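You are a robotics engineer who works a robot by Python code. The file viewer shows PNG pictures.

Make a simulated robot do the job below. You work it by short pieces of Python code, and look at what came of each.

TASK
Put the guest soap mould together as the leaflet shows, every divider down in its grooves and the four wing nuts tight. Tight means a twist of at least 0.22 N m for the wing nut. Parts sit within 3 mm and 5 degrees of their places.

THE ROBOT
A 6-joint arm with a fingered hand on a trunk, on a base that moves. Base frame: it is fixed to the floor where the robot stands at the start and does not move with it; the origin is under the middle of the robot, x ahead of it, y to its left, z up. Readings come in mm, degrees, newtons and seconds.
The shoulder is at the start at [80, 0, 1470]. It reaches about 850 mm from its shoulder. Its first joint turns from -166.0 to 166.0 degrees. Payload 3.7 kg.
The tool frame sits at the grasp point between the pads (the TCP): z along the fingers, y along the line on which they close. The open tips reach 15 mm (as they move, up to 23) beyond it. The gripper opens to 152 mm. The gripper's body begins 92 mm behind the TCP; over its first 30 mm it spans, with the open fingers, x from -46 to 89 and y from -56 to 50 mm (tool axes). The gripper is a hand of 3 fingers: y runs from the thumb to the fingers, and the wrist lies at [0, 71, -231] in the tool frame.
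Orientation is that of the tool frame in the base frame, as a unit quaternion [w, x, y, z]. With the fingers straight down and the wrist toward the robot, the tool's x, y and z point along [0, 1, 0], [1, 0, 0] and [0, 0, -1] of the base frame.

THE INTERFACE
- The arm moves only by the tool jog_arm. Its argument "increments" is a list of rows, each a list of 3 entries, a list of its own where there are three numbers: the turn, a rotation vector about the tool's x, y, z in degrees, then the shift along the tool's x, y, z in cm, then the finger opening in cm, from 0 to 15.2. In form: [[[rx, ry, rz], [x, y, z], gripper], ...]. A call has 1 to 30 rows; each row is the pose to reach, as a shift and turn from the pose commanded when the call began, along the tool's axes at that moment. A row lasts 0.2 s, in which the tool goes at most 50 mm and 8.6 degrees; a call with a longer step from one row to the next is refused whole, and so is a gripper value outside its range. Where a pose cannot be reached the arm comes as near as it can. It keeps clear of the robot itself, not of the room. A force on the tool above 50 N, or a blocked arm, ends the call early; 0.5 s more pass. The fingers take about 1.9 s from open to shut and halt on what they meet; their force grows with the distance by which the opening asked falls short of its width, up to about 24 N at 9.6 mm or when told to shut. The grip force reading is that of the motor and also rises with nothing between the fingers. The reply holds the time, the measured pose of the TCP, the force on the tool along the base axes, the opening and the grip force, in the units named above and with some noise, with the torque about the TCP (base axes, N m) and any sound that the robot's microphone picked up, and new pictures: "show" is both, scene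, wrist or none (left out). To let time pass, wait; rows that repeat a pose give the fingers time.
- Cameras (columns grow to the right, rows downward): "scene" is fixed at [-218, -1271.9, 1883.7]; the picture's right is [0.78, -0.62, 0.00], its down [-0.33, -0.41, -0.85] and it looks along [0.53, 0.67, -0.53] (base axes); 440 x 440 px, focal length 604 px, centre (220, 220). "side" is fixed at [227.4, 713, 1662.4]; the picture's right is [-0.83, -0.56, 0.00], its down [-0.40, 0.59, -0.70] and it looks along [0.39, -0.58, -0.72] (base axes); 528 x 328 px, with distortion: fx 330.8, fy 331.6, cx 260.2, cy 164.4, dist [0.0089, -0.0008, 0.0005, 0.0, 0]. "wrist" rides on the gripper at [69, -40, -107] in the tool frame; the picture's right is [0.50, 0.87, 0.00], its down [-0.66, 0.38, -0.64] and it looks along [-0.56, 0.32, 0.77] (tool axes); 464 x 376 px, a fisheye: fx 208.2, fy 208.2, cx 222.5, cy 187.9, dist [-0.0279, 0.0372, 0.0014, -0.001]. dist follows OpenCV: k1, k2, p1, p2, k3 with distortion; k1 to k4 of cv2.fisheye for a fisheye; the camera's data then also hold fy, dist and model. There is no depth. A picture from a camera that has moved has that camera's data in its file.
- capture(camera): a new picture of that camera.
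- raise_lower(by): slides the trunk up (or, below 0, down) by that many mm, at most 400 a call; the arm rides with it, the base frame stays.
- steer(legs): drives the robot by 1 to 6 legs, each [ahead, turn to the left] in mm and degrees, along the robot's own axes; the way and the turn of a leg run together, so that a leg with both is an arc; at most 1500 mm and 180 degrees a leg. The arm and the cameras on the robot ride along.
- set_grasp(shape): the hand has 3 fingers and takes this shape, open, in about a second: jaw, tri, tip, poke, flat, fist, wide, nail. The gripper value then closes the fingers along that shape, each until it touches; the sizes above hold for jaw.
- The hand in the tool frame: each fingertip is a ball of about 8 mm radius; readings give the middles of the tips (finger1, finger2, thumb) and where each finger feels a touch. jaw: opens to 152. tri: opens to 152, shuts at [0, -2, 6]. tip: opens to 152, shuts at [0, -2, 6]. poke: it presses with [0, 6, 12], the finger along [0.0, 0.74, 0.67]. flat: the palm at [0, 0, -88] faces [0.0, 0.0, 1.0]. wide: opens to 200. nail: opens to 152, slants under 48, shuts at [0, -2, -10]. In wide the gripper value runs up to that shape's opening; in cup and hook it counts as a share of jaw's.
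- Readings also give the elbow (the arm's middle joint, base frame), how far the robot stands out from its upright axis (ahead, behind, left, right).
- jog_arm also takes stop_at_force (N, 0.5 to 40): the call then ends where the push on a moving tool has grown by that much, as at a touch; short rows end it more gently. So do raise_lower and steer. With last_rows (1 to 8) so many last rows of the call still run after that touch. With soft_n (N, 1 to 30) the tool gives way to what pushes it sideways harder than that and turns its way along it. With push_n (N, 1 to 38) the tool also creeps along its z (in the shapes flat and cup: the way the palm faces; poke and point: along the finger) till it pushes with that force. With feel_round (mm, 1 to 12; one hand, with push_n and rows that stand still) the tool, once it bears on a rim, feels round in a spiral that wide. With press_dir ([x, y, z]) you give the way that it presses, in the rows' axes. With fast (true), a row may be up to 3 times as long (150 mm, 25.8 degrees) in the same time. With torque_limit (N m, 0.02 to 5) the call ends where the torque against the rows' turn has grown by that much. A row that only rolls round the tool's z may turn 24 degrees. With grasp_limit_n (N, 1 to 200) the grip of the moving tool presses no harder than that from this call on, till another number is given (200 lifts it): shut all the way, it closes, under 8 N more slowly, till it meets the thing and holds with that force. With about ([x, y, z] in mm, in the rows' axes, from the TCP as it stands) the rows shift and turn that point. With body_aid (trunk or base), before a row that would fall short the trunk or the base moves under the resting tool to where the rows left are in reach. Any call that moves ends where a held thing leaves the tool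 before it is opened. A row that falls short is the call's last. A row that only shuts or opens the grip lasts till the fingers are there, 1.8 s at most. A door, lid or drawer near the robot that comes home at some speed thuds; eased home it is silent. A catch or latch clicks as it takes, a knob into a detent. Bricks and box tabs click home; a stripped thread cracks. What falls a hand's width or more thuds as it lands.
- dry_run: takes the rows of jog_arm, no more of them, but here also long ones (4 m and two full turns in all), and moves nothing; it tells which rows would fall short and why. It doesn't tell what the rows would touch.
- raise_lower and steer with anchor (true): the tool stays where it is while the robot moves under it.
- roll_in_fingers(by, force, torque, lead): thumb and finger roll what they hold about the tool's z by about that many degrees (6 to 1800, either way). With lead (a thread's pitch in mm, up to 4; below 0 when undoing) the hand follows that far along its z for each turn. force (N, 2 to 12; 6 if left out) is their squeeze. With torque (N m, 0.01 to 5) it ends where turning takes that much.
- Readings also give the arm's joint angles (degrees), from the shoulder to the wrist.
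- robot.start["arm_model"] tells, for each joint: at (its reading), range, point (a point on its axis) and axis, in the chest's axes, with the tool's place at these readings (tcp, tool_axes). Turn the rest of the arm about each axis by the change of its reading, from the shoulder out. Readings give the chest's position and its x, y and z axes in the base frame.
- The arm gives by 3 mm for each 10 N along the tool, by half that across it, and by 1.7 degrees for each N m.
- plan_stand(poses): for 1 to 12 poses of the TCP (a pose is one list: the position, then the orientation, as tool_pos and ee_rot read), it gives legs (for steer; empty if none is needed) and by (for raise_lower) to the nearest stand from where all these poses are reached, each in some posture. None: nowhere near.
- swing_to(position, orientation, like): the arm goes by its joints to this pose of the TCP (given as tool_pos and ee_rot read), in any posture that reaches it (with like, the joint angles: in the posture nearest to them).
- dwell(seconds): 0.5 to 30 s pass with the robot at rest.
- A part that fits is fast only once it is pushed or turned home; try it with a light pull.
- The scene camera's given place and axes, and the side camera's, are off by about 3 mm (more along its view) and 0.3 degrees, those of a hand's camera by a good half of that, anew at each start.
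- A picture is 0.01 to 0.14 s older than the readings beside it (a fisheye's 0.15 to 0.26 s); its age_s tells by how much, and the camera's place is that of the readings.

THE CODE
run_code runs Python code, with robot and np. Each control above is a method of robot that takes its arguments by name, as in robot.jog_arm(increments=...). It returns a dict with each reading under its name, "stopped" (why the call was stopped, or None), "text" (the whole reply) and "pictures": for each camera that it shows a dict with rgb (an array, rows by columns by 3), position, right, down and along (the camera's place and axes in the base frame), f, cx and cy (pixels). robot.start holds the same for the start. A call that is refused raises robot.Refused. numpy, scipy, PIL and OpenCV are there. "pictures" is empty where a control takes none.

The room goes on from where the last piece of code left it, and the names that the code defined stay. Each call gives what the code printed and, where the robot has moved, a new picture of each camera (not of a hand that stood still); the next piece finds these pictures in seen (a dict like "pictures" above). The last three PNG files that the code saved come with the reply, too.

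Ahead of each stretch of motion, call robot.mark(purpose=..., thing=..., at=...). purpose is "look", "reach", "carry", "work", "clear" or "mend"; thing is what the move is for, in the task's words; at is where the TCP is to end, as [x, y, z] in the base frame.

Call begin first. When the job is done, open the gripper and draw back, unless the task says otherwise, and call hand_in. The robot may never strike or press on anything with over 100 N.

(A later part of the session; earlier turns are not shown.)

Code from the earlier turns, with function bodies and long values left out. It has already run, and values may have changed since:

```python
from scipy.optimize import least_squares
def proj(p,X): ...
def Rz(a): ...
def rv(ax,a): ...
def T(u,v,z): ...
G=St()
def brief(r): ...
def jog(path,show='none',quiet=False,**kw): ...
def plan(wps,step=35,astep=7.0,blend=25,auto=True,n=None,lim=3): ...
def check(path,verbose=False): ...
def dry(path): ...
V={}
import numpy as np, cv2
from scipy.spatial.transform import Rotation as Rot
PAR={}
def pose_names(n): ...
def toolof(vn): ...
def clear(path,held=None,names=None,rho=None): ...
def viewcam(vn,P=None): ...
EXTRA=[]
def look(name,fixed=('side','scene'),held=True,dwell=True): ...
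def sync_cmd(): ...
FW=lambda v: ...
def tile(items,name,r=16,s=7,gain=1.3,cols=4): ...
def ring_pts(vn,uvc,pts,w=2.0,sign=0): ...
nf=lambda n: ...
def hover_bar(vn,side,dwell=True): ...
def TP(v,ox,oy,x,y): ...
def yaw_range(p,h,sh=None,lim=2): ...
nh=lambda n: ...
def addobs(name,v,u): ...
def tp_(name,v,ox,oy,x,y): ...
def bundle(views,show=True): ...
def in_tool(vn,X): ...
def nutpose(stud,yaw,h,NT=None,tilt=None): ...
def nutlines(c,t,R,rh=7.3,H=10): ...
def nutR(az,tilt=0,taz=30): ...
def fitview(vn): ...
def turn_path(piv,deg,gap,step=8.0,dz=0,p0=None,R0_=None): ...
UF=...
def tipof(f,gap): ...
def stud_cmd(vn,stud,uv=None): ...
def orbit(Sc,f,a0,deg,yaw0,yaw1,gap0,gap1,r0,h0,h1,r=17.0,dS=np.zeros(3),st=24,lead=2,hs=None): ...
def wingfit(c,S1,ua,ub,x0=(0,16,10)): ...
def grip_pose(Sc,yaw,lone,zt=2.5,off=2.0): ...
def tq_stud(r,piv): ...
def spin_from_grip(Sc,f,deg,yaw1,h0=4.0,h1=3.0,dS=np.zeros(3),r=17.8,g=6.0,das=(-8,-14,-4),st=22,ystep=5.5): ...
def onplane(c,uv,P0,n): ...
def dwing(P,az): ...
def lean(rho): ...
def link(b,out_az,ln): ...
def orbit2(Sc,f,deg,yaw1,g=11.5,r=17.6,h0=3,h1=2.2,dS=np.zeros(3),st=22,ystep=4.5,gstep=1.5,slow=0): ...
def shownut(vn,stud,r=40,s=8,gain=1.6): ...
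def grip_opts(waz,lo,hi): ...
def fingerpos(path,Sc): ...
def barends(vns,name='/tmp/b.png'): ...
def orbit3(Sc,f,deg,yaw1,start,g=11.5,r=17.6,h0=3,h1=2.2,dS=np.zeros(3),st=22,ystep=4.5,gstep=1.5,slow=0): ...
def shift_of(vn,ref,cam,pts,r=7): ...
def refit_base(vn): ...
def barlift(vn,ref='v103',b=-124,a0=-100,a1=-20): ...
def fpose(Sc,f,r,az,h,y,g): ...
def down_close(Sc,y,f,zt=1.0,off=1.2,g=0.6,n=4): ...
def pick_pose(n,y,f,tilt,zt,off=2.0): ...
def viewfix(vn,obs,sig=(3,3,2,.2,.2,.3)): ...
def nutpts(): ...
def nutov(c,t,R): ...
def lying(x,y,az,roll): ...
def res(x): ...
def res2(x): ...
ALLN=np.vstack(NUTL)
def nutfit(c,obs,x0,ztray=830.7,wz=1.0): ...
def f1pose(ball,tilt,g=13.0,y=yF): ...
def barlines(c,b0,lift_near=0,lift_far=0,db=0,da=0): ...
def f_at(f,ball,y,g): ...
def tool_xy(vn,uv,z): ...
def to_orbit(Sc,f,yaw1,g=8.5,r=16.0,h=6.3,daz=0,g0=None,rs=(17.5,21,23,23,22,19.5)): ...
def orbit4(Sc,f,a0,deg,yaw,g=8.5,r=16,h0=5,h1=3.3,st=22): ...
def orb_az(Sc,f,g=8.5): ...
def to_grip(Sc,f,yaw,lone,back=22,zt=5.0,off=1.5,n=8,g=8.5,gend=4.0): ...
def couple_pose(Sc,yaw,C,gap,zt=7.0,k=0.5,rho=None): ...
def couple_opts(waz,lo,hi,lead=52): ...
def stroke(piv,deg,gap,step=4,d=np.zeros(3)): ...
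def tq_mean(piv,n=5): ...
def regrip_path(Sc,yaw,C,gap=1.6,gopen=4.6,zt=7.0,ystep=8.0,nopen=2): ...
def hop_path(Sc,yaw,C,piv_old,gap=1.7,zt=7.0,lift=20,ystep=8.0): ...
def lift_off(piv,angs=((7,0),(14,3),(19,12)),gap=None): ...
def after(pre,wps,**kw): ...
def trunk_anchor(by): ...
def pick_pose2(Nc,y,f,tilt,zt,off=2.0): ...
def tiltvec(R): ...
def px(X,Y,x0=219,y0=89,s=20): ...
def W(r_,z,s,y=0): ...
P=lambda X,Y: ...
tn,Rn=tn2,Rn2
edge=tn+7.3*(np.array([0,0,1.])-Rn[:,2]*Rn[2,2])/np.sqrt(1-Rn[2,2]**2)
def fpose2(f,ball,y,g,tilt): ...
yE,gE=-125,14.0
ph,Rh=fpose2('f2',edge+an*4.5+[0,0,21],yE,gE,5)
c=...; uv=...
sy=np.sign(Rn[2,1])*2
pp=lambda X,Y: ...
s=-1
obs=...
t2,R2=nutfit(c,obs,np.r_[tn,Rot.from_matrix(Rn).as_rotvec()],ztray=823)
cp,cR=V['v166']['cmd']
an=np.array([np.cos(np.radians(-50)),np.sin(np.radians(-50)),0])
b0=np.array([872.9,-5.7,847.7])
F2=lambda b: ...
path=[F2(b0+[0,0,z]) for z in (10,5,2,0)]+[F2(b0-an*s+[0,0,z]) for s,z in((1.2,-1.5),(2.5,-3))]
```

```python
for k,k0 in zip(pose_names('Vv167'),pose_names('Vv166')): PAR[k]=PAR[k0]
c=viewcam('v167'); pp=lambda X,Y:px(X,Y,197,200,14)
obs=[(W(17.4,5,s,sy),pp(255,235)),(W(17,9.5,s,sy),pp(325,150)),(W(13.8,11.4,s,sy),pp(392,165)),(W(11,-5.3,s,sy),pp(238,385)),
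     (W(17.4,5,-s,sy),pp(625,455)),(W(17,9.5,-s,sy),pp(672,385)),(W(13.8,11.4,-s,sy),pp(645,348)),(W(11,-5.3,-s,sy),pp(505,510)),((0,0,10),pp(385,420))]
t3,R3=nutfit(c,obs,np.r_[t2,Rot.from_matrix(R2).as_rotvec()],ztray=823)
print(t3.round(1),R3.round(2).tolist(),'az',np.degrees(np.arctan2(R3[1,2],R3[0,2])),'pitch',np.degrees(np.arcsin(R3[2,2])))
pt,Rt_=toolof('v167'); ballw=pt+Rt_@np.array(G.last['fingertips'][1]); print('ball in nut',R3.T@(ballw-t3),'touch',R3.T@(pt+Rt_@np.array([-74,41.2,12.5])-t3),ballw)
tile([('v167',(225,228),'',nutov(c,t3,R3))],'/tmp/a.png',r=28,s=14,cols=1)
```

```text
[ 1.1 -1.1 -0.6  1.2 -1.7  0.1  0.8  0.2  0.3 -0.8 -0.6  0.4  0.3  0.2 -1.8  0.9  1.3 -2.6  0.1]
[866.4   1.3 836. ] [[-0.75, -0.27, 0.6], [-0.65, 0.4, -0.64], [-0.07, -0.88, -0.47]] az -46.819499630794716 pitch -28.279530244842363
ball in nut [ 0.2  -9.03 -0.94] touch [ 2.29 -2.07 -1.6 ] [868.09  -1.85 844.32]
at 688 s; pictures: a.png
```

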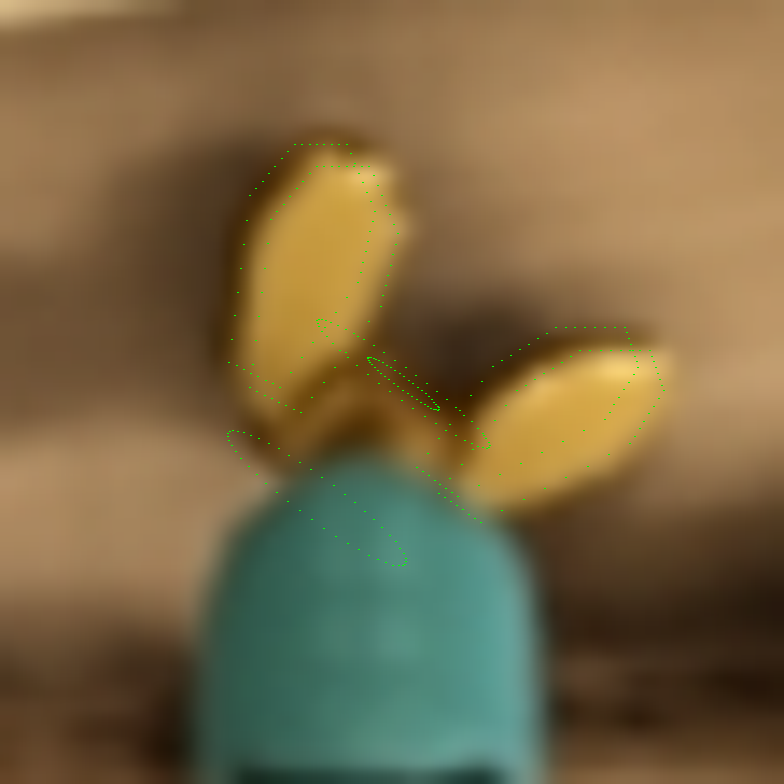

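```python
for pitch in (0,15,30):
    Ri=rv(R2[:,0]*np.sign(np.cross(R2[:,0],R2[:,2])[2]),pitch+28)@R2
    t3,R3=nutfit(c,obs,np.r_[864,5,830.5,Rot.from_matrix(Ri).as_rotvec()],ztray=823)
    print(t3.round(1),R3.round(2).tolist(),'az',np.degrees(np.arctan2(R3[1,2],R3[0,2])),'pitch',np.degrees(np.arcsin(R3[2,2])))
    print('ball in nut',R3.T@(ballw-t3),'touch',R3.T@(pt+Rt_@np.array([-74,41.2,12.5])-t3),ballw)
tile([('v167',(225,228),'',nutov(c,t3,R3))],'/tmp/a.png',r=28,s=14,cols=1)
```

```text
[ 1.1 -1.1 -0.6  1.2 -1.7  0.1  0.8  0.2  0.3 -0.8 -0.6  0.4  0.3  0.2 -1.8  0.9  1.3 -2.6  0.1]
[866.4   1.3 836. ] [[-0.75, -0.27, 0.6], [-0.65, 0.4, -0.64], [-0.07, -0.88, -0.47]] az -46.819515828759194 pitch -28.279872229022192
ball in nut [ 0.2  -9.03 -0.94] touch [ 2.29 -2.07 -1.6 ] [868.09  -1.85 844.32]
[ 1.1 -1.1 -0.6  1.2 -1.7  0.1  0.8  0.2  0.3 -0.8 -0.6  0.4  0.3  0.2 -1.8  0.9  1.3 -2.6  0.1]
[866.4   1.3 836. ] [[-0.75, -0.27, 0.6], [-0.65, 0.4, -0.64], [-0.07, -0.88, -0.47]] az -46.81951050084743 pitch -28.279695705061236
ball in nut [ 0.2  -9.03 -0.94] touch [ 2.29 -2.07 -1.6 ] [868.09  -1.85 844.32]
[ 1.1 -1.1 -0.6  1.2 -1.7  0.1  0.8  0.2  0.3 -0.8 -0.6  0.4  0.3  0.2 -1.8  0.9  1.3 -2.6  0.1]
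[866.4   1.3 836. ] [[-0.75, -0.27, 0.6], [-0.65, 0.4, -0.64], [-0.07, -0.88, -0.47]] az -46.81950997127203 pitch -28.279694278436306
ball in nut [ 0.2  -9.03 -0.94] touch [ 2.29 -2.07 -1.6 ] [868.09  -1.85 844.32]
at 688 s; pictures: a.png
```

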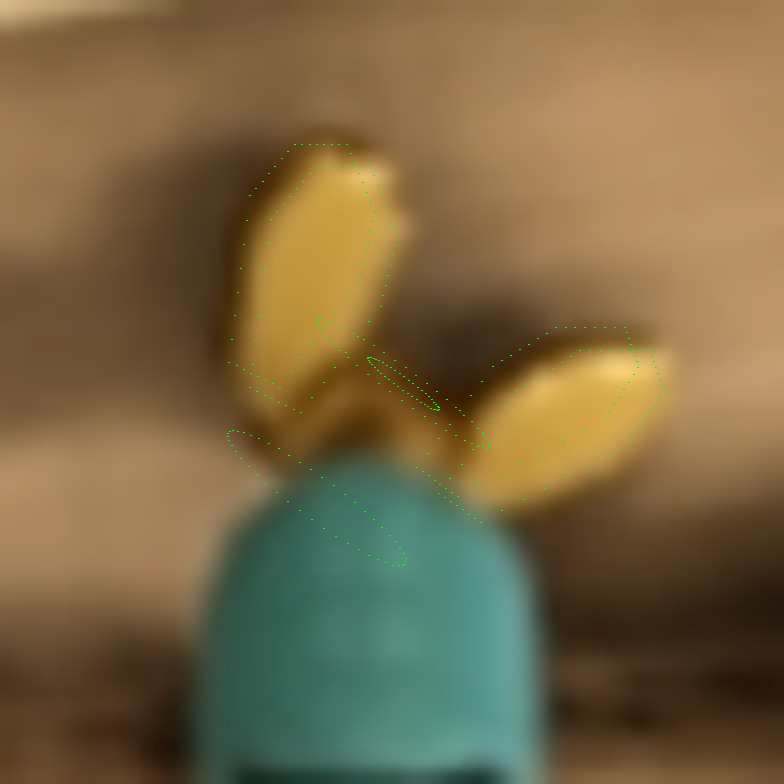

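```python
items=[]
for pitch in (0,15):
    Ri=rv(R2[:,0]*np.sign(np.cross(R2[:,0],R2[:,2])[2]),pitch+28)@R2
    zb=823-(ALLN@Ri.T)[:,2].min()
    f=lambda x: np.concatenate([proj(c,np.r_[x[:2],zb]+Rz(x[2])@Ri@np.array(P_,float))[0]-u for P_,u in obs])
    s_=least_squares(f,[864,5,0],loss='soft_l1'); ti=np.r_[s_.x[:2],zb]; Rj=Rz(s_.x[2])@Ri
    print(pitch,s_.x.round(1),s_.fun.round(1),'ball',(Rj.T@(ballw-ti)).round(1),'touch',(Rj.T@(pt+Rt_@np.array([-74,41.2,12.5])-ti)).round(1))
    items.append(('v167',(225,228),str(pitch),nutov(c,ti,Rj)))
tile(items,'/tmp/a.png',r=28,s=14,cols=2)
```

```text
0 [867.4   1.7   2.7] [ 0.1 -2.  -1.3  1.5 -1.9  1.1 -0.5 -3.2  1.1  0.3  0.8  2.7  1.8  2.7 -2.3 -1.3  1.5 -4.5] ball [  2.4 -13.7   3. ] touch [ 3.6 -7.7 -0.9]
15 [872.4   1.    0.9] [ 0.1 -3.  -1.2  1.5 -1.8  1.6 -0.6 -6.2  1.   0.4  0.8  3.8  1.9  4.2 -2.6 -3.5  1.8 -6.2] ball [  5.6 -13.5   2.8] touch [ 7.  -8.8 -2.5]
at 688 s; pictures: a.png
```

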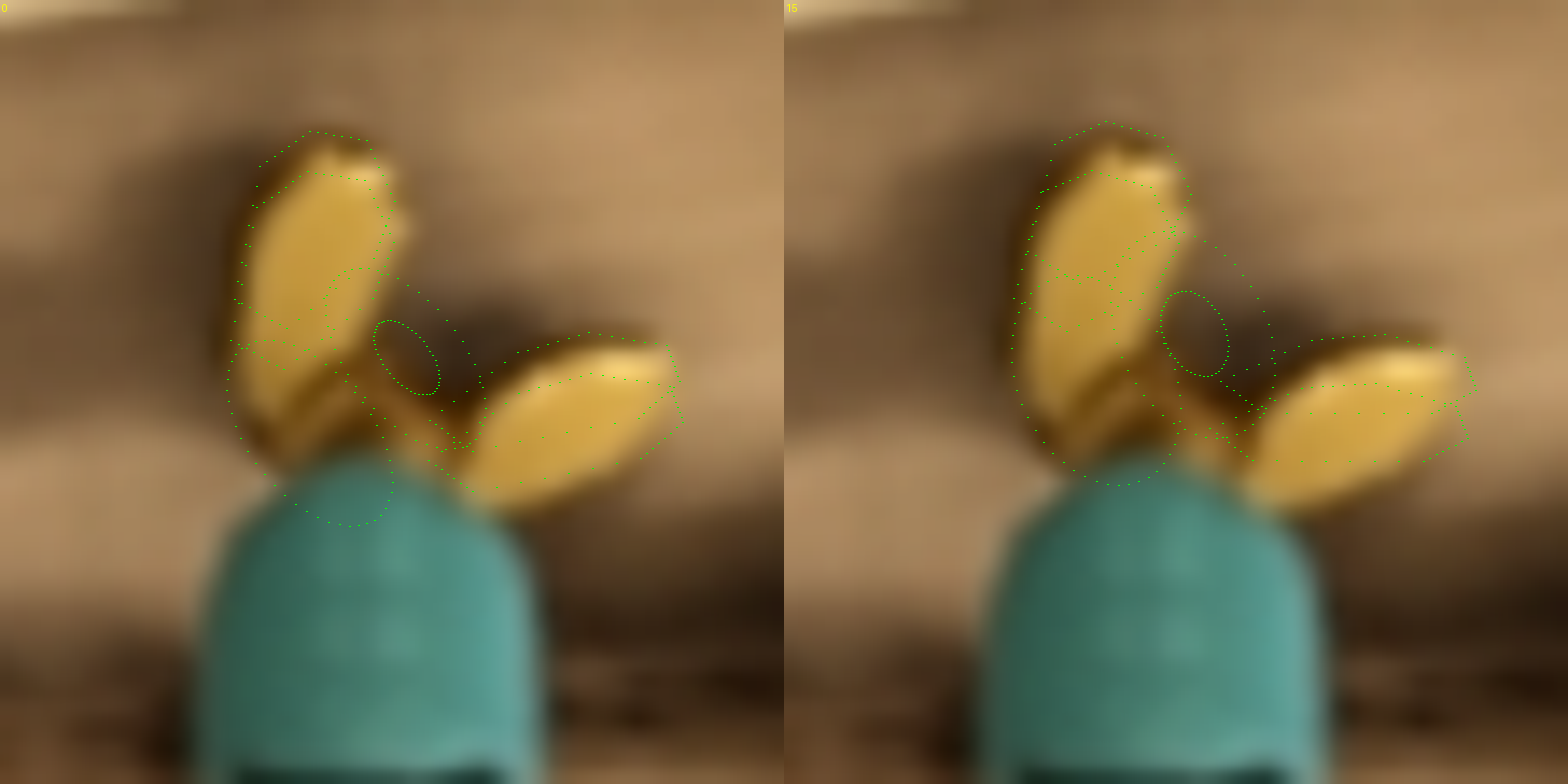

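```python
b1=G.p+G.R@tipof('f2',gE)
path=[F2(b1)]*2+[F2(b1-an*s_) for s_ in (1.5,3.5,6,8.5,11,13.5,16,18.5,21,23.5,25)]
clear(path)
if check(path)>2:
    r=jog(path,push_n=2.5); print(sync_cmd())
    print('ball',G.p+G.R@tipof('f2',gE))
    look('v168',held=False); brief(G.last)
    tile([('v168',(225,222),'v168 197 194',[])],'/tmp/a.png',r=28,s=14,cols=1)
```

```text
13:table/h 13:table/h 13:table/h 13:table/h 13:table/h 13:table/h 13:table/h 13:table/h 13:table/h 13:table/h 13:table/h 12:base/h 11:base/h
rows 13 min margin 30.3
t 691.0 stop None pos [932.9, 8.5, 850.5] yaw -124.69 zax [ 0.09 -0.01 -1.  ] F [-0.7, -0.1, -0.7] T [-0.01, -0.01, 0.04] gap 138.9 gf 0.0
    fingertips: [[67.1, 39.3, 6.3], [-67.9, 38.8, 5.6], [-0.3, -77.4, 5.8]] | joint angles: [-9.3, 47.9, 0.0, 53.2, 21.7, -64.4, 141.0] | joints allow a turn about the tool's z of: [20.0, -40.0] | chest position: [289.3, -254.2, 1265.4]
    cmd-meas [0. 0. 0.] [0. 0. 0.]
(array([0.55, 0.16, 0.1 ]), array([ 0.14, -0.12, -0.3 ]))
ball [856.56  15.39 837.82]
t 691.5 stop None pos [933.0, 8.6, 850.3] yaw -124.69 zax [ 0.09 -0.01 -1.  ] F [0.2, 0.7, -0.3] T [-0.01, -0.02, 0.04] gap 138.9 gf 0.1
    mean force: [0.3, -0.35, 0.06] | fingertips: [[67.1, 39.3, 6.3], [-67.9, 38.8, 5.6], [-0.3, -77.4, 5.8]] | joint angles: [-9.3, 47.9, 0.0, 53.1, 21.8, -64.3, 141.0] | chest position: [289.3, -254.2, 1265.4]
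at 692 s; pictures: scene, wrist, side, a.png
```

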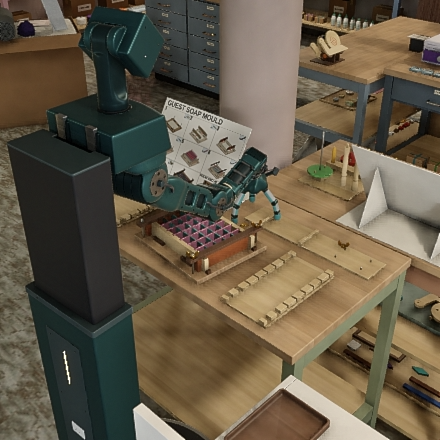

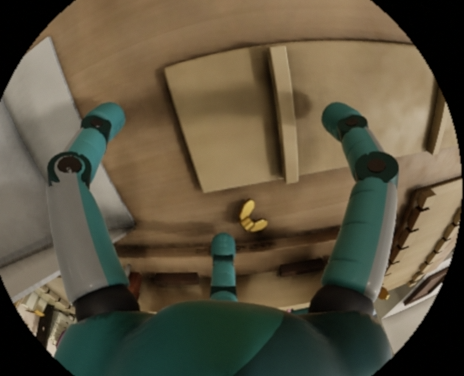

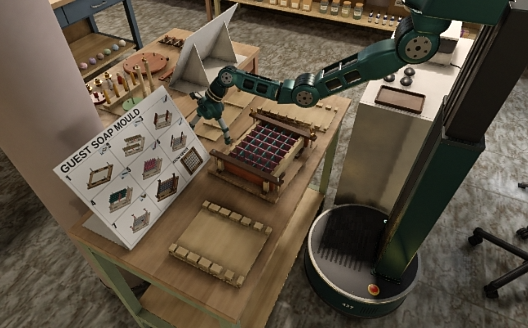

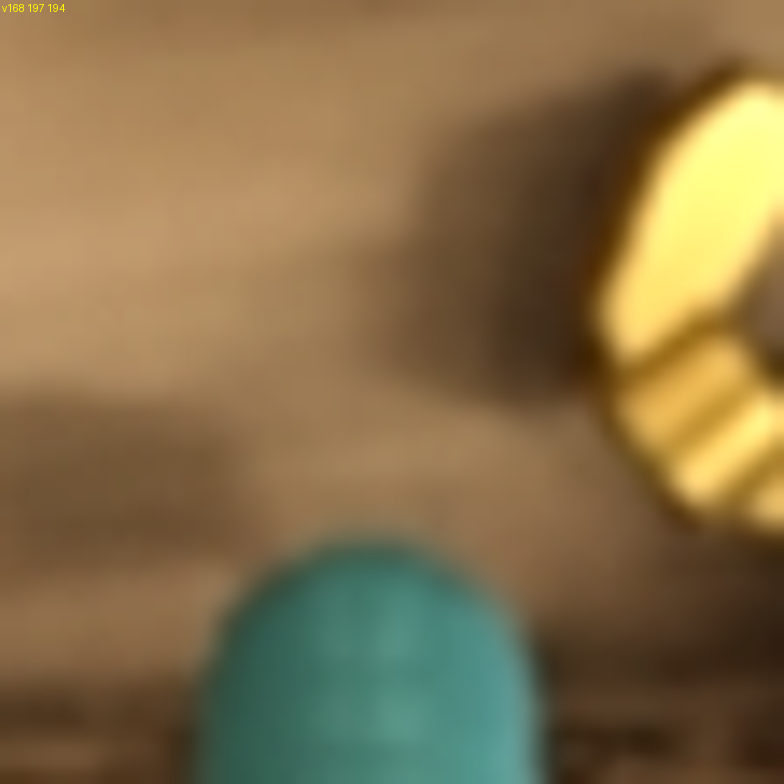

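```python
for k,k0 in zip(pose_names('Vv168'),pose_names('Vv166')): PAR[k]=PAR[k0]
c=viewcam('v168')
tile([('v168',(252,216),'v168 228 192',[])],'/tmp/a.png',r=24,s=20,cols=1,gain=1.0)
```

```text
at 692 s; pictures: a.png
```

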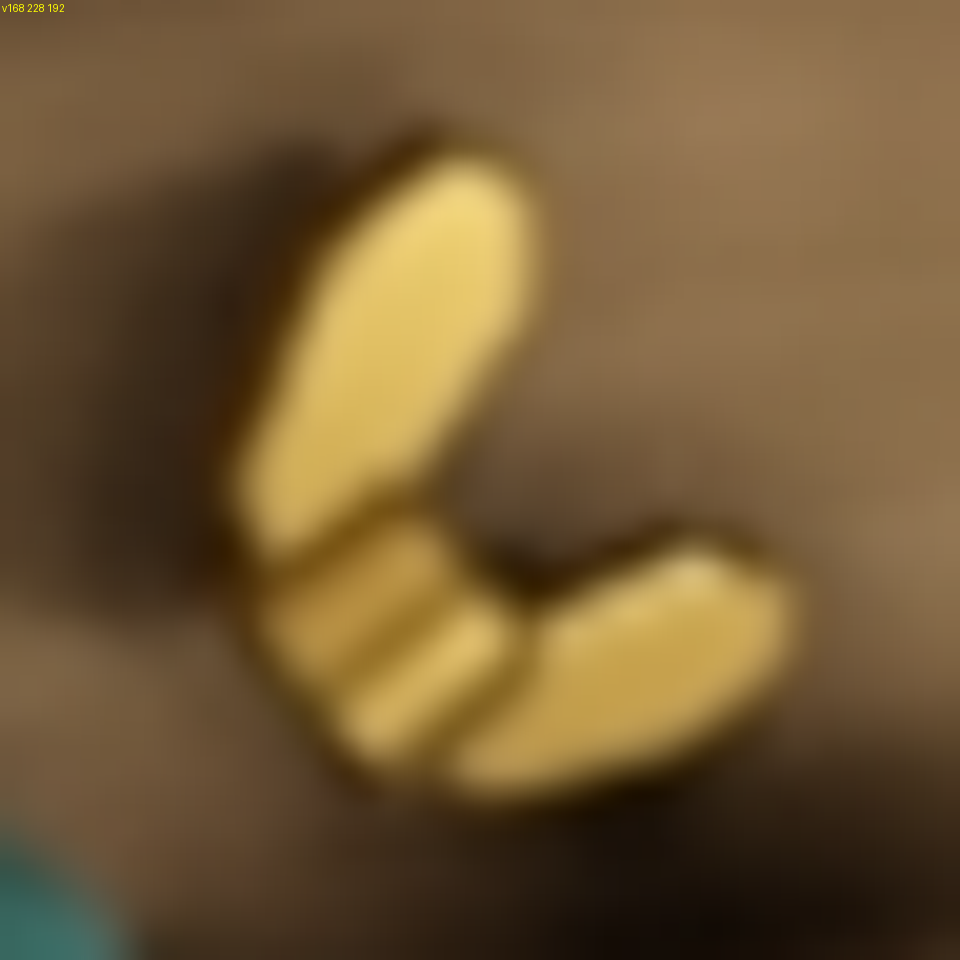

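```python
p5=lambda X,Y:px(X,Y,219,89,20); p6=lambda X,Y:px(X,Y,190,194,14); p8=lambda X,Y:px(X,Y,228,192,20)
# per view: wing points A(root outer) B C D for the +x-side wing (s=-1) and the other; hub side ends; all on the upper face
OB={'v165':{(-1,'A'):p5(400,345),(-1,'B'):p5(548,226),(-1,'C'):p5(628,232),(-1,'D'):p5(660,295),(1,'A'):p5(378,688),(1,'B'):p5(520,778),(1,'C'):p5(595,768),(1,'D'):p5(630,715),(0,'H0'):p5(376,522),(0,'H1'):p5(516,522)},
    'v166':{(-1,'A'):p6(342,255),(-1,'B'):p6(362,110),(-1,'C'):p6(425,46),(-1,'D'):p6(492,55),(1,'A'):p6(570,430),(1,'B'):p6(715,367),(1,'C'):p6(759,305),(1,'D'):p6(730,246),(0,'H0'):p6(440,398),(0,'H1'):p6(515,305)},
    'v168':{(-1,'A'):p8(238,485),(-1,'B'):p8(328,262),(-1,'C'):p8(450,152),(-1,'D'):p8(525,195),(1,'A'):p8(510,800),(1,'B'):p8(700,745),(1,'C'):p8(795,640),(1,'D'):p8(785,578),(0,'H0'):p8(332,708),(0,'H1'):p8(465,582)}}
def geo(x): return {'A':(x[0],x[1]),'B':(x[2],x[3]),'C':(x[4],x[5]),'D':(x[6],x[7]),'L':x[8],'r':x[9]}
def Rpose(az,pitch,roll):
    a=np.array([np.cos(np.radians(az)),np.sin(np.radians(az)),0]); w=np.cross(a,[0,0,1.]); a2=rv(w,pitch)@a; w2=rv(a2,roll)@w
    return np.stack([w2,np.cross(a2,w2),a2],1)
def fres(x):
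    g=geo(x); out=[]
    for vn,o in OB.items():
        y=x[10:16] if vn!='v168' else np.r_[x[16:18],x[12],x[18],x[14:16]]
        R=Rpose(*y[3:]); t=y[:3]; cc=viewcam(vn); up=np.sign(R[2,1])
        for (s_,k),u in o.items():
            P_=np.array([s_*g[k][0],up*1.6,g[k][1]]) if s_ else np.array([0,up*g['r'],0 if k=='H0' else g['L']])
            d=proj(cc,t+R@P_)[0]-u
            if not s_:
                e=proj(cc,t+R@(P_+[0,0,1]))[0]-proj(cc,t+R@P_)[0]; e/=np.linalg.norm(e); d=np.array([d@e,0.3*(d@[e[1],-e[0]])])
            out.append(d)
    R=Rpose(*x[13:16]); t=x[10:13]; up=np.sign(R[2,1])
    low=[(t+R@[0,-up*g['r'],g['L']])[2]-823]+[(t+R@[s_*g['D'][0],-up*1.6,g['D'][1]])[2]-823 for s_ in(1,-1)]
    return np.r_[np.concatenate(out),np.array(low)*0.4,(x[9]-7)*0.7]
x0=np.r_[11,4,17.4,15,17,19.5,13.8,21.4,9,7,867,2,835,-50,-25,0,867,2,-40]
s_=least_squares(fres,x0,loss='soft_l1'); print(s_.x.round(1)); print(s_.fun.round(1))
```

```text
[ 11.8   3.3  18.   12.7  17.6  19.   13.4  20.9   8.5   6.2 865.8   1.4 831.9 -49.5 -25.1  -1.  867.6  -1.5 -61.8]
[ 0.3 -0.3  0.   0.5  0.5  0.5 -0.   0.5  0.6  0.7 -0.2  0.3  0.4  0.1  0.1 -0.4  0.3 -0.3 -0.4 -0.2 -0.1  0.1 -0.2 -0.  -0.3 -0.2 -0.9  0.1 -0.1 -0.6 -0.7
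  0.1 -0.3 -0.2  0.2  0.6  0.2 -0.1 -0.  -0.2 -0.1  0.1  0.1 -0.6 -0.2  0.3  0.1 -0.  -0.9  0.   0.1 -0.1  0.2  0.4  0.3 -0.4 -0.3 -0.7  0.3 -0.8 -0.1 -0.5
 -0.6 -0.6]
at 692 s; pictures: none, as the robot has not moved
```

```python
xs=s_.x.copy(); gN=geo(xs)
def nut_edge(t,R,g=gN): return t+np.sign(R[2,1])*g['r']*R[:,1]
tv_=np.r_[xs[16:18],xs[12]]; Rv_=Rpose(xs[18],xs[14],xs[15])
cp,cR=V['v168']['cmd']; E=cp+cR@in_tool('v168',nut_edge(tv_,Rv_)); an=Rv_[:,2]*[1,1,0]; an/=np.linalg.norm(an); print(E,an)
yE,gE,tE=-112,14.5,6
F2=lambda b:(*fpose2('f2',np.array(b,float),yE,gE,tE),gE)
b0=E+an*4.8+[0,0,6.6]; print(b0)
bnow=G.p+G.R@tipof('f2',14)
p1=(*fpose2('f2',bnow+[1,-1,9],-123,14.0,5.2),14.0); p2=(*fpose2('f2',bnow*0.6+b0*0.4+[0,0,15],-118,14.5,5.6),14.5); p3=(*fpose2('f2',bnow*0.15+b0*0.85+[0,0,13],-113.5,14.5,6),14.5)
path=[p1,p2,p3,F2(b0+[0,0,10]),F2(b0+[0,0,10])]
clear(path); clear([F2(b0-an*s_+[0,0,z]) for s_,z in((0,0),(10,-2),(20,0),(28,-2),(34,-2))])
print([ (F2(b0-an*34)[0]+F2(b0)[1]@tipof(k,gE)).round(0) for k in UF])
if check(path)>2:
    r=jog(path); look('v169',held=False,fixed=()); brief(G.last)
    for k,k0 in zip(pose_names('Vv169'),pose_names('Vv166')): PAR[k]=PAR[k0]
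    c=viewcam('v169'); uv=proj(c,tv_+Rv_[:,2]*9)[0]
    def nutov2(c,t,R,g=gN):
        up=np.sign(R[2,1]); L=[]; a=np.linspace(0,2*np.pi,40)
        for z in (0,g['L']): L.append(np.c_[g['r']*np.cos(a),g['r']*np.sin(a),np.full(40,z)])
        Wp=np.array([(6,1),g['A'],g['B'],g['C'],g['D'],(8.5,17),(6,10)]); Wl=np.vstack([np.linspace(p,q,8) for p,q in zip(Wp[:-1],Wp[1:])])
        for s in(-1,1): L.append(np.c_[s*Wl[:,0],np.full(len(Wl),up*1.6),Wl[:,1]])
        return [proj(c,t+P_@R.T) for P_ in L]
    tile([('v169',uv,'v169 %d %d'%(int(uv[0])-24,int(uv[1])-24),[]),('v169',uv,'',nutov2(c,tv_,Rv_))],'/tmp/a.png',r=24,s=16,cols=2,gain=1.0)
```

```text
[869.6   -6.19 838.36] [ 0.47 -0.88 -0.  ]
[871.87 -10.42 844.96]
9:table/h 16:base/h 23:base/h 23:table/h 23:table/h
8:table/h 11:table/h 12:table/h 11:table/h 11:table/h
[array([984., -33., 858.]), array([856.,  20., 845.]), array([965., 105., 858.])]
rows 5 min margin 32.7
t 692.7 stop None pos [949.3, 1.6, 870.9] yaw -111.94 zax [ 0.1   0.01 -0.99] F [0.3, -0.1, -0.5] T [0.01, 0.03, 0.03] gap 142.6 gf 0.1
    fingertips: [[70.0, 40.4, 5.4], [-70.5, 40.0, 5.5], [-0.3, -81.2, 6.8]] | joint angles: [-6.2, 53.5, 0.0, 45.5, 31.3, -68.5, 124.2] | joints allow a turn about the tool's z of: [40.0, -20.0] | chest position: [289.8, -253.8, 1263.2]
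    cmd-meas [ 1.23 -0.97 -1.56] [-0.03 -0.17 -0.06]
t 693.2 stop None pos [949.4, 1.4, 871.0] yaw -112.06 zax [ 0.1   0.01 -0.99] F [-0.4, 0.8, 0.1] T [-0.02, 0.03, 0.03] gap 142.6 gf 0.0
    mean force: [0.25, 0.31, 0.0] | fingertips: [[70.0, 40.4, 5.4], [-70.5, 40.0, 5.5], [-0.3, -81.2, 6.8]] | joint angles: [-6.2, 53.5, 0.0, 45.6, 31.2, -68.5, 124.3] | chest position: [289.8, -254.0, 1263.2]
at 693 s; pictures: scene, wrist, side, a.png
```

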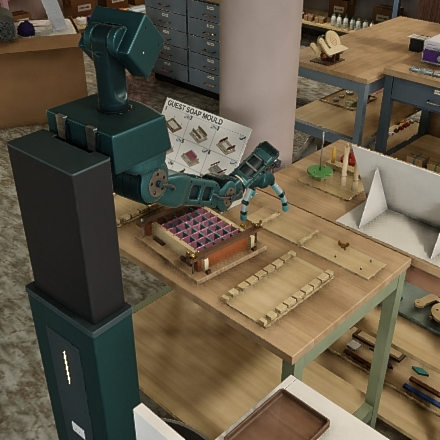

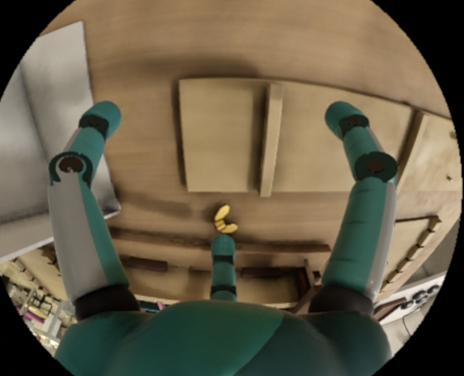

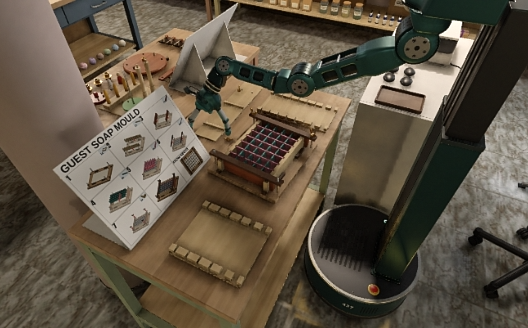

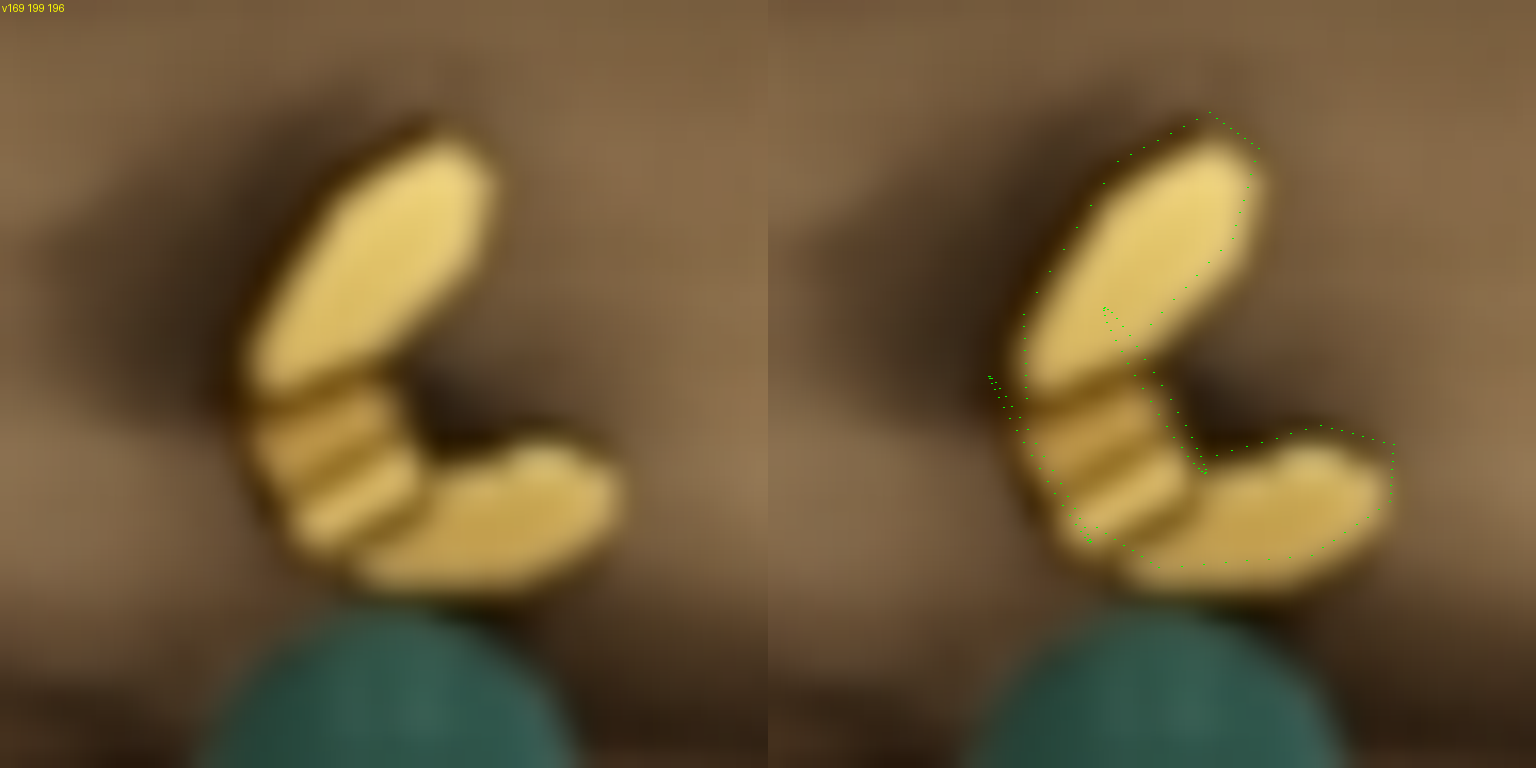

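```python
p9=lambda X,Y:px(X,Y,199,196,16)
o9={(-1,'A'):p9(247,355),(-1,'B'):p9(338,200),(-1,'C'):p9(445,135),(-1,'D'):p9(495,178),(1,'A'):p9(372,592),(1,'B'):p9(525,588),(1,'C'):p9(620,518),(1,'D'):p9(615,470)}
def fit_lying(vn,o,t0,az0,z,pitch=-25.1,roll=-1):
    cc=viewcam(vn)
    def f(x):
        R=Rpose(x[2],pitch,roll); up=np.sign(R[2,1]); t=np.r_[x[:2],z]
        return np.concatenate([proj(cc,t+R@np.array([s*gN[k][0],up*1.6,gN[k][1]]))[0]-u for (s,k),u in o.items()])
    s=least_squares(f,[t0[0],t0[1],az0],loss='soft_l1'); print(s.x.round(1),s.fun.round(1)); return np.r_[s.x[:2],z],Rpose(s.x[2],pitch,roll)
t9,R9=fit_lying('v169',o9,tv_,-62,831.9)
cp,cR=V['v169']['cmd']; E9=cp+cR@in_tool('v169',nut_edge(t9,R9)); print(E9,E)
an=R9[:,2]*[1,1,0]; an/=np.linalg.norm(an)
Em=E9*0.7+E*0.3; b0=Em+an*4.8+[0,0,6.6]; print(b0)
path=[F2(b0+[0,0,z]) for z in (6,3,1,-1,-2.5,-4)]
if check(path)>2:
    r=jog(path,stop_at_force=2.0)
    if r['stopped']: print(sync_cmd())
    print('ball',G.p+G.R@tipof('f2',gE))
    look('v170',held=False,fixed=()); brief(G.last)
    for k,k0 in zip(pose_names('Vv170'),pose_names('Vv166')): PAR[k]=PAR[k0]
    c=viewcam('v170'); uv=proj(c,t9+R9[:,2]*9)[0]
    tile([('v170',uv,'v170 %d %d'%(int(uv[0])-24,int(uv[1])-24),[]),('v170',uv,'',nutov2(c,t9,R9))],'/tmp/a.png',r=24,s=16,cols=2,gain=1.0)
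```

```text
[865.2  -1.3 -62.5] [ 0.2 -0.8  0.5 -0.5 -0.5  0.6 -0.6  0.1  0.6  0.1  0.4 -0.4 -0.6  0.7 -0.   0.2]
[868.79  -6.04 836.53] [869.6   -6.19 838.36]
[871.25 -10.34 843.68]
rows 6 min margin 40.9
t 695.1 stop stopped in row 6: the force on the tool changed by as much as was asked; the commanded pose now lies on the row's line, as far along as the tool got pos [949.4, 0.9, 856.5] yaw -112.06 zax [ 0.1   0.01 -0.99] F [0.1, 0.4, 0.4] T [-0.02, 0.07, -0.02] gap 144.6 gf 0.1
    fingertips: [[70.0, 40.4, 5.4], [-70.5, 40.0, 5.5], [-0.3, -81.2, 6.8]] | touch: [-, [-75.2, 40.1, 14.4], -] | joint angles: [-6.3, 53.6, 0.0, 42.6, 31.8, -66.1, 122.9] | joints allow a turn about the tool's z of: [40.0, -20.0] | chest position: [289.6, -254.0, 1263.2] | stopped in row 6: the force on the tool changed by as much as was asked; the commanded pose now lies on the row's line, as far along as the tool got
    cmd-meas [0. 0. 0.] [0. 0. 0.]
(array([ 0.3 , -0.36,  0.3 ]), array([-0.04, -0.28,  0.05]))
ball [871.04 -10.51 842.42]
t 695.6 stop None pos [949.3, 0.9, 856.4] yaw -112.06 zax [ 0.1   0.01 -0.99] F [-0.5, -0.5, 0.9] T [-0.01, 0.07, 0.04] gap 144.6 gf 0.0
    mean force: [0.1, 0.03, 0.98] | fingertips: [[70.0, 40.4, 5.4], [-70.5, 40.0, 5.5], [-0.3, -81.2, 6.8]] | touch: [-, [-75.1, 40.0, 13.6], -] | joint angles: [-6.3, 53.6, 0.0, 42.6, 31.8, -66.1, 122.9] | chest position: [289.6, -254.0, 1263.2]
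at 696 s; pictures: scene, wrist, side, a.png
```

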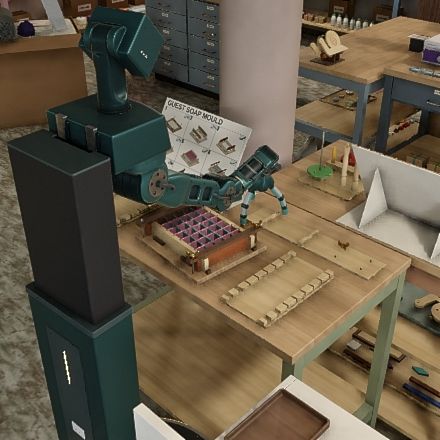

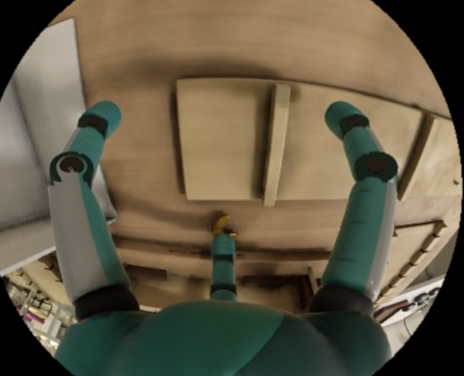

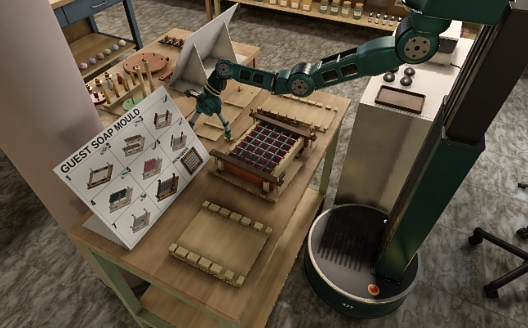

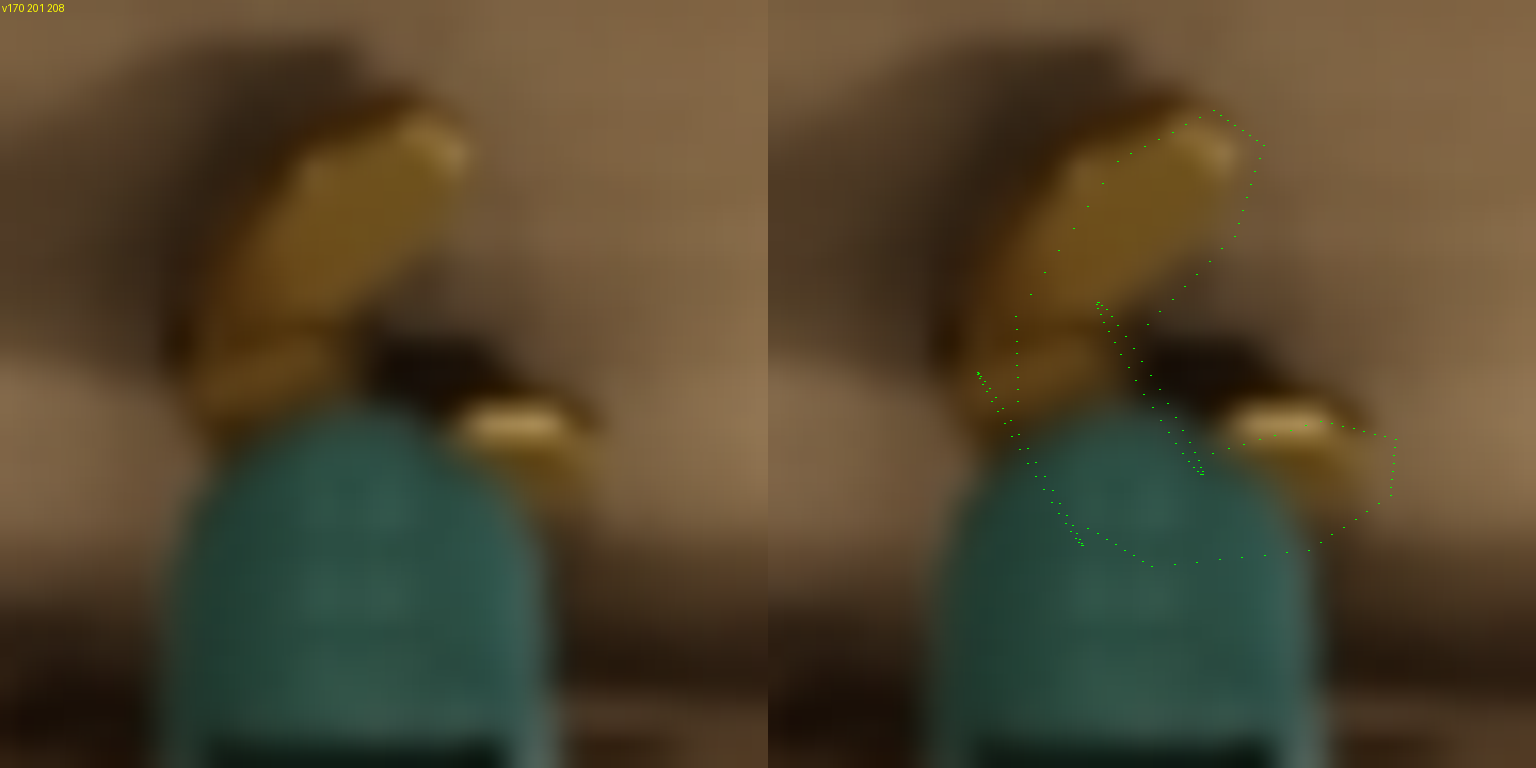

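```python
b1=G.p+G.R@tipof('f2',gE)
path=[F2(b1)]*2+[F2(b1-an*s_) for s_ in (1,2.5,4,6,8,10)]
if check(path)>2:
    r=jog(path,push_n=3); print(sync_cmd())
    print('ball',G.p+G.R@tipof('f2',gE))
    look('v171',held=False,fixed=()); brief(G.last)
    tile([('v171',(225,228),'v171 201 204',[])],'/tmp/a.png',r=24,s=16,cols=1,gain=1.3)
```

```text
rows 8 min margin 41.6
t 697.7 stop None pos [945.7, 9.3, 855.3] yaw -111.81 zax [ 0.1   0.02 -0.99] F [0.0, -1.3, 2.6] T [-0.07, 0.22, 0.07] gap 144.2 gf 0.1
    fingertips: [[70.0, 40.4, 5.4], [-70.5, 40.0, 5.5], [-0.3, -81.2, 6.8]] | touch: [-, [-71.9, 42.4, 12.4], -] | joint angles: [-7.2, 53.4, 0.0, 42.6, 31.4, -65.8, 123.6] | joints allow a turn about the tool's z of: [30.0, -20.0] | chest position: [289.5, -254.3, 1263.2]
    cmd-meas [0. 0. 0.] [0. 0. 0.]
(array([-0.08,  0.33, -1.16]), array([-0.06, -0.38, -0.19]))
ball [866.96  -1.43 839.77]
t 698.2 stop None pos [945.6, 9.5, 855.3] yaw -111.81 zax [ 0.1   0.02 -0.99] F [-0.5, -0.2, 2.1] T [0.0, 0.21, 0.08] gap 144.2 gf 0.0
    mean force: [0.24, -1.27, 2.93] | fingertips: [[70.0, 40.4, 5.4], [-70.5, 40.0, 5.5], [-0.3, -81.2, 6.8]] | touch: [-, [-72.1, 42.0, 13.0], -] | joint angles: [-7.2, 53.4, 0.0, 42.7, 31.4, -65.8, 123.6] | chest position: [288.2, -254.3, 1264.5]
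at 698 s; pictures: scene, wrist, side, a.png
```

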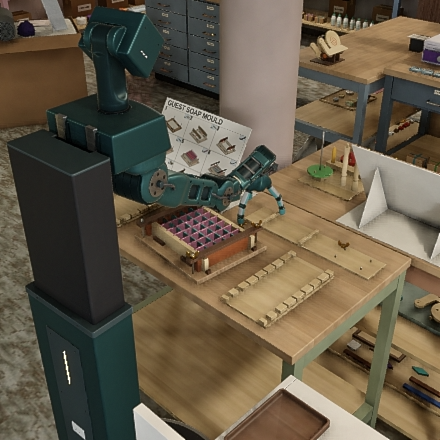

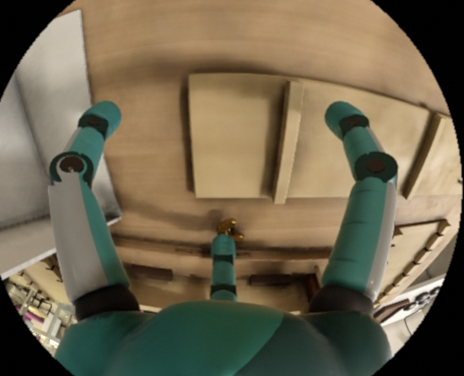

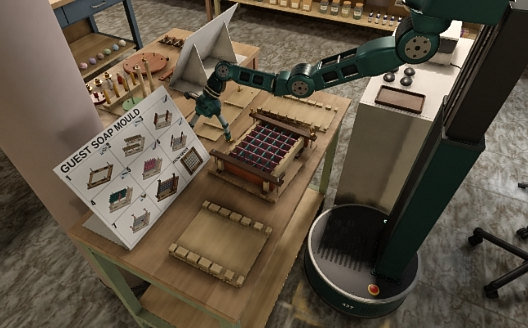

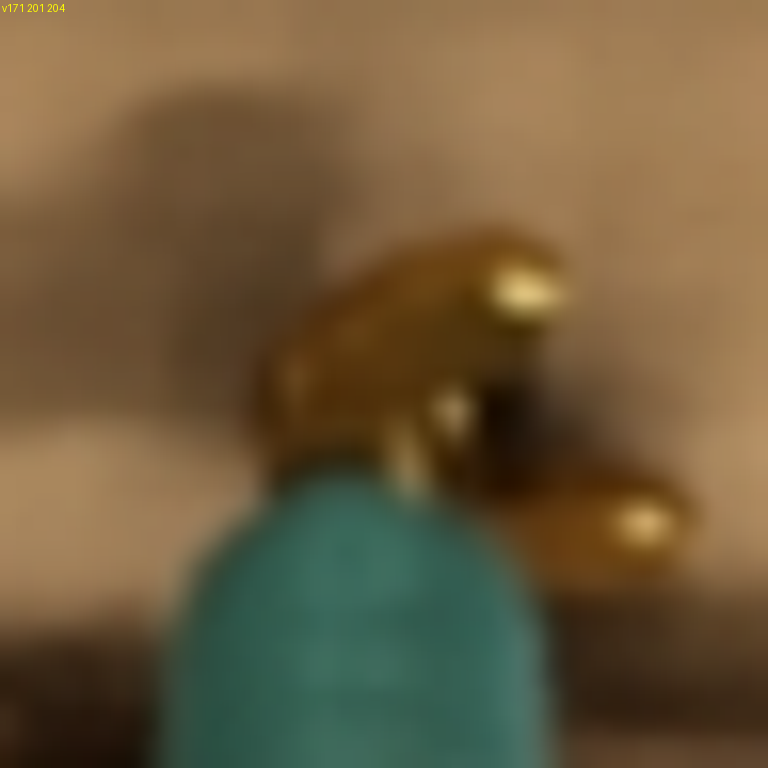

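```python
for k,k0 in zip(pose_names('Vv171'),pose_names('Vv166')): PAR[k]=PAR[k0]
c=viewcam('v171'); pq=lambda X,Y:px(X,Y,201,204,16)
a_=np.linspace(0,2*np.pi,24,endpoint=False)
NUT2=np.vstack([np.c_[6.2*np.cos(a_),6.2*np.sin(a_),np.full(24,z)] for z in(0,8.5)]+[[[s*r_,y,z] for s in(-1,1) for y in(-1.6,1.6) for r_,z in(gN['A'],gN['B'],gN['C'],gN['D'])]])
def fit_free(vn,obs,x0,ztab=821.7):
    cc=viewcam(vn)
    def f(x):
        R=Rpose(*x[3:]); t=x[:3]
        return np.r_[np.concatenate([proj(cc,t+R@np.array(P_,float))[0]-u for P_,u in obs]),(NUT2@R.T+t)[:,2].min()-ztab]
    s=least_squares(f,x0,loss='soft_l1'); print(s.x.round(1),s.fun.round(1)); return s.x[:3],Rpose(*s.x[3:])
obs=[((-15.5,0,20),pq(535,285)),((15.5,0,20),pq(660,525)),((-11.8,0,3.3),pq(275,385)),((0,0,8.5),pq(450,460))]
for p0_ in(0,20):
    tq_,Rq=fit_free('v171',obs,np.r_[862,3,828,-62,p0_,0])
pt,Rt_=toolof('v171'); ballw=pt+Rt_@np.array(G.last['fingertips'][1]); print('ball in nut',Rq.T@(ballw-tq_),Rq.round(2))
tile([('v171',(225,228),'',nutov2(c,tq_,Rq))],'/tmp/a.png',r=24,s=16,cols=1,gain=1.6)
```

```text
[860.1   3.1 828.  -62.7  -1.1  13.1] [ 0.1 -0.   0.4  0.   0.4  0.1 -1.5 -0.1 -0. ]
[860.1   3.1 828.  -62.7  -1.1  13.1] [ 0.1 -0.   0.4  0.   0.4  0.1 -1.5 -0.1 -0. ]
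ball in nut [ -6.26 -12.91   3.48] [[-0.87  0.19  0.46]
 [-0.44  0.12 -0.89]
 [-0.23 -0.97 -0.02]]
at 698 s; pictures: a.png
```

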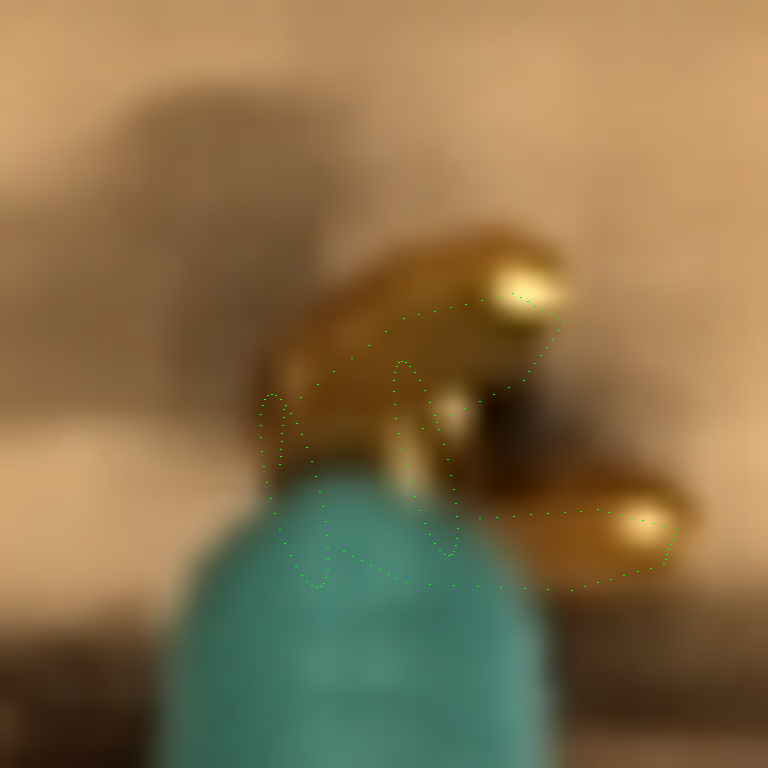

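```python
b1=G.p+G.R@tipof('f2',gE)
path=[F2(b1-an*s_) for s_ in (1.2,3,5,7,9,11,13,15,17,19)]
clear(path)
if check(path)>2:
    r=jog(path,push_n=3); print(sync_cmd())
    print('ball',G.p+G.R@tipof('f2',gE))
    look('v172',held=False,fixed=()); brief(G.last)
    tile([('v172',(229,224),'v172 205 200',[])],'/tmp/a.png',r=24,s=16,cols=1,gain=1.3)
```

```text
8:table/h 8:table/h 8:table/h 8:table/h 8:table/h 8:table/h 8:table/h 8:table/h 8:table/h 8:table/h
rows 10 min margin 40.5
t 700.6 stop None pos [937.1, 26.5, 851.8] yaw -112.17 zax [ 0.1   0.01 -0.99] F [-0.6, -0.1, -0.4] T [0.0, 0.01, -0.03] gap 144.8 gf 0.1
    fingertips: [[70.0, 40.4, 5.4], [-69.3, 39.6, 6.9], [-0.3, -81.2, 6.8]] | joint angles: [-9.3, 52.1, 0.0, 44.7, 30.2, -65.1, 125.9] | joints allow a turn about the tool's z of: [30.0, -20.0] | chest position: [288.5, -253.8, 1264.5]
    cmd-meas [0. 0. 0.] [0. 0. 0.]
(array([-0.45,  0.4 ,  0.76]), array([ 0.08, -0.2 ,  0.18]))
ball [857.99  15.84 838.17]
t 701.1 stop None pos [937.4, 26.3, 851.8] yaw -112.17 zax [ 0.1   0.01 -0.99] F [-0.7, 0.0, -0.3] T [0.03, 0.03, 0.0] gap 143.7 gf 0.1
    mean force: [0.07, 0.14, 0.26] | fingertips: [[70.0, 40.4, 5.4], [-69.8, 40.0, 6.8], [-0.3, -81.2, 6.8]] | joint angles: [-9.2, 52.1, 0.0, 44.7, 30.2, -65.1, 125.8] | chest position: [288.6, -253.9, 1264.5]
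at 701 s; pictures: scene, wrist, side, a.png
```

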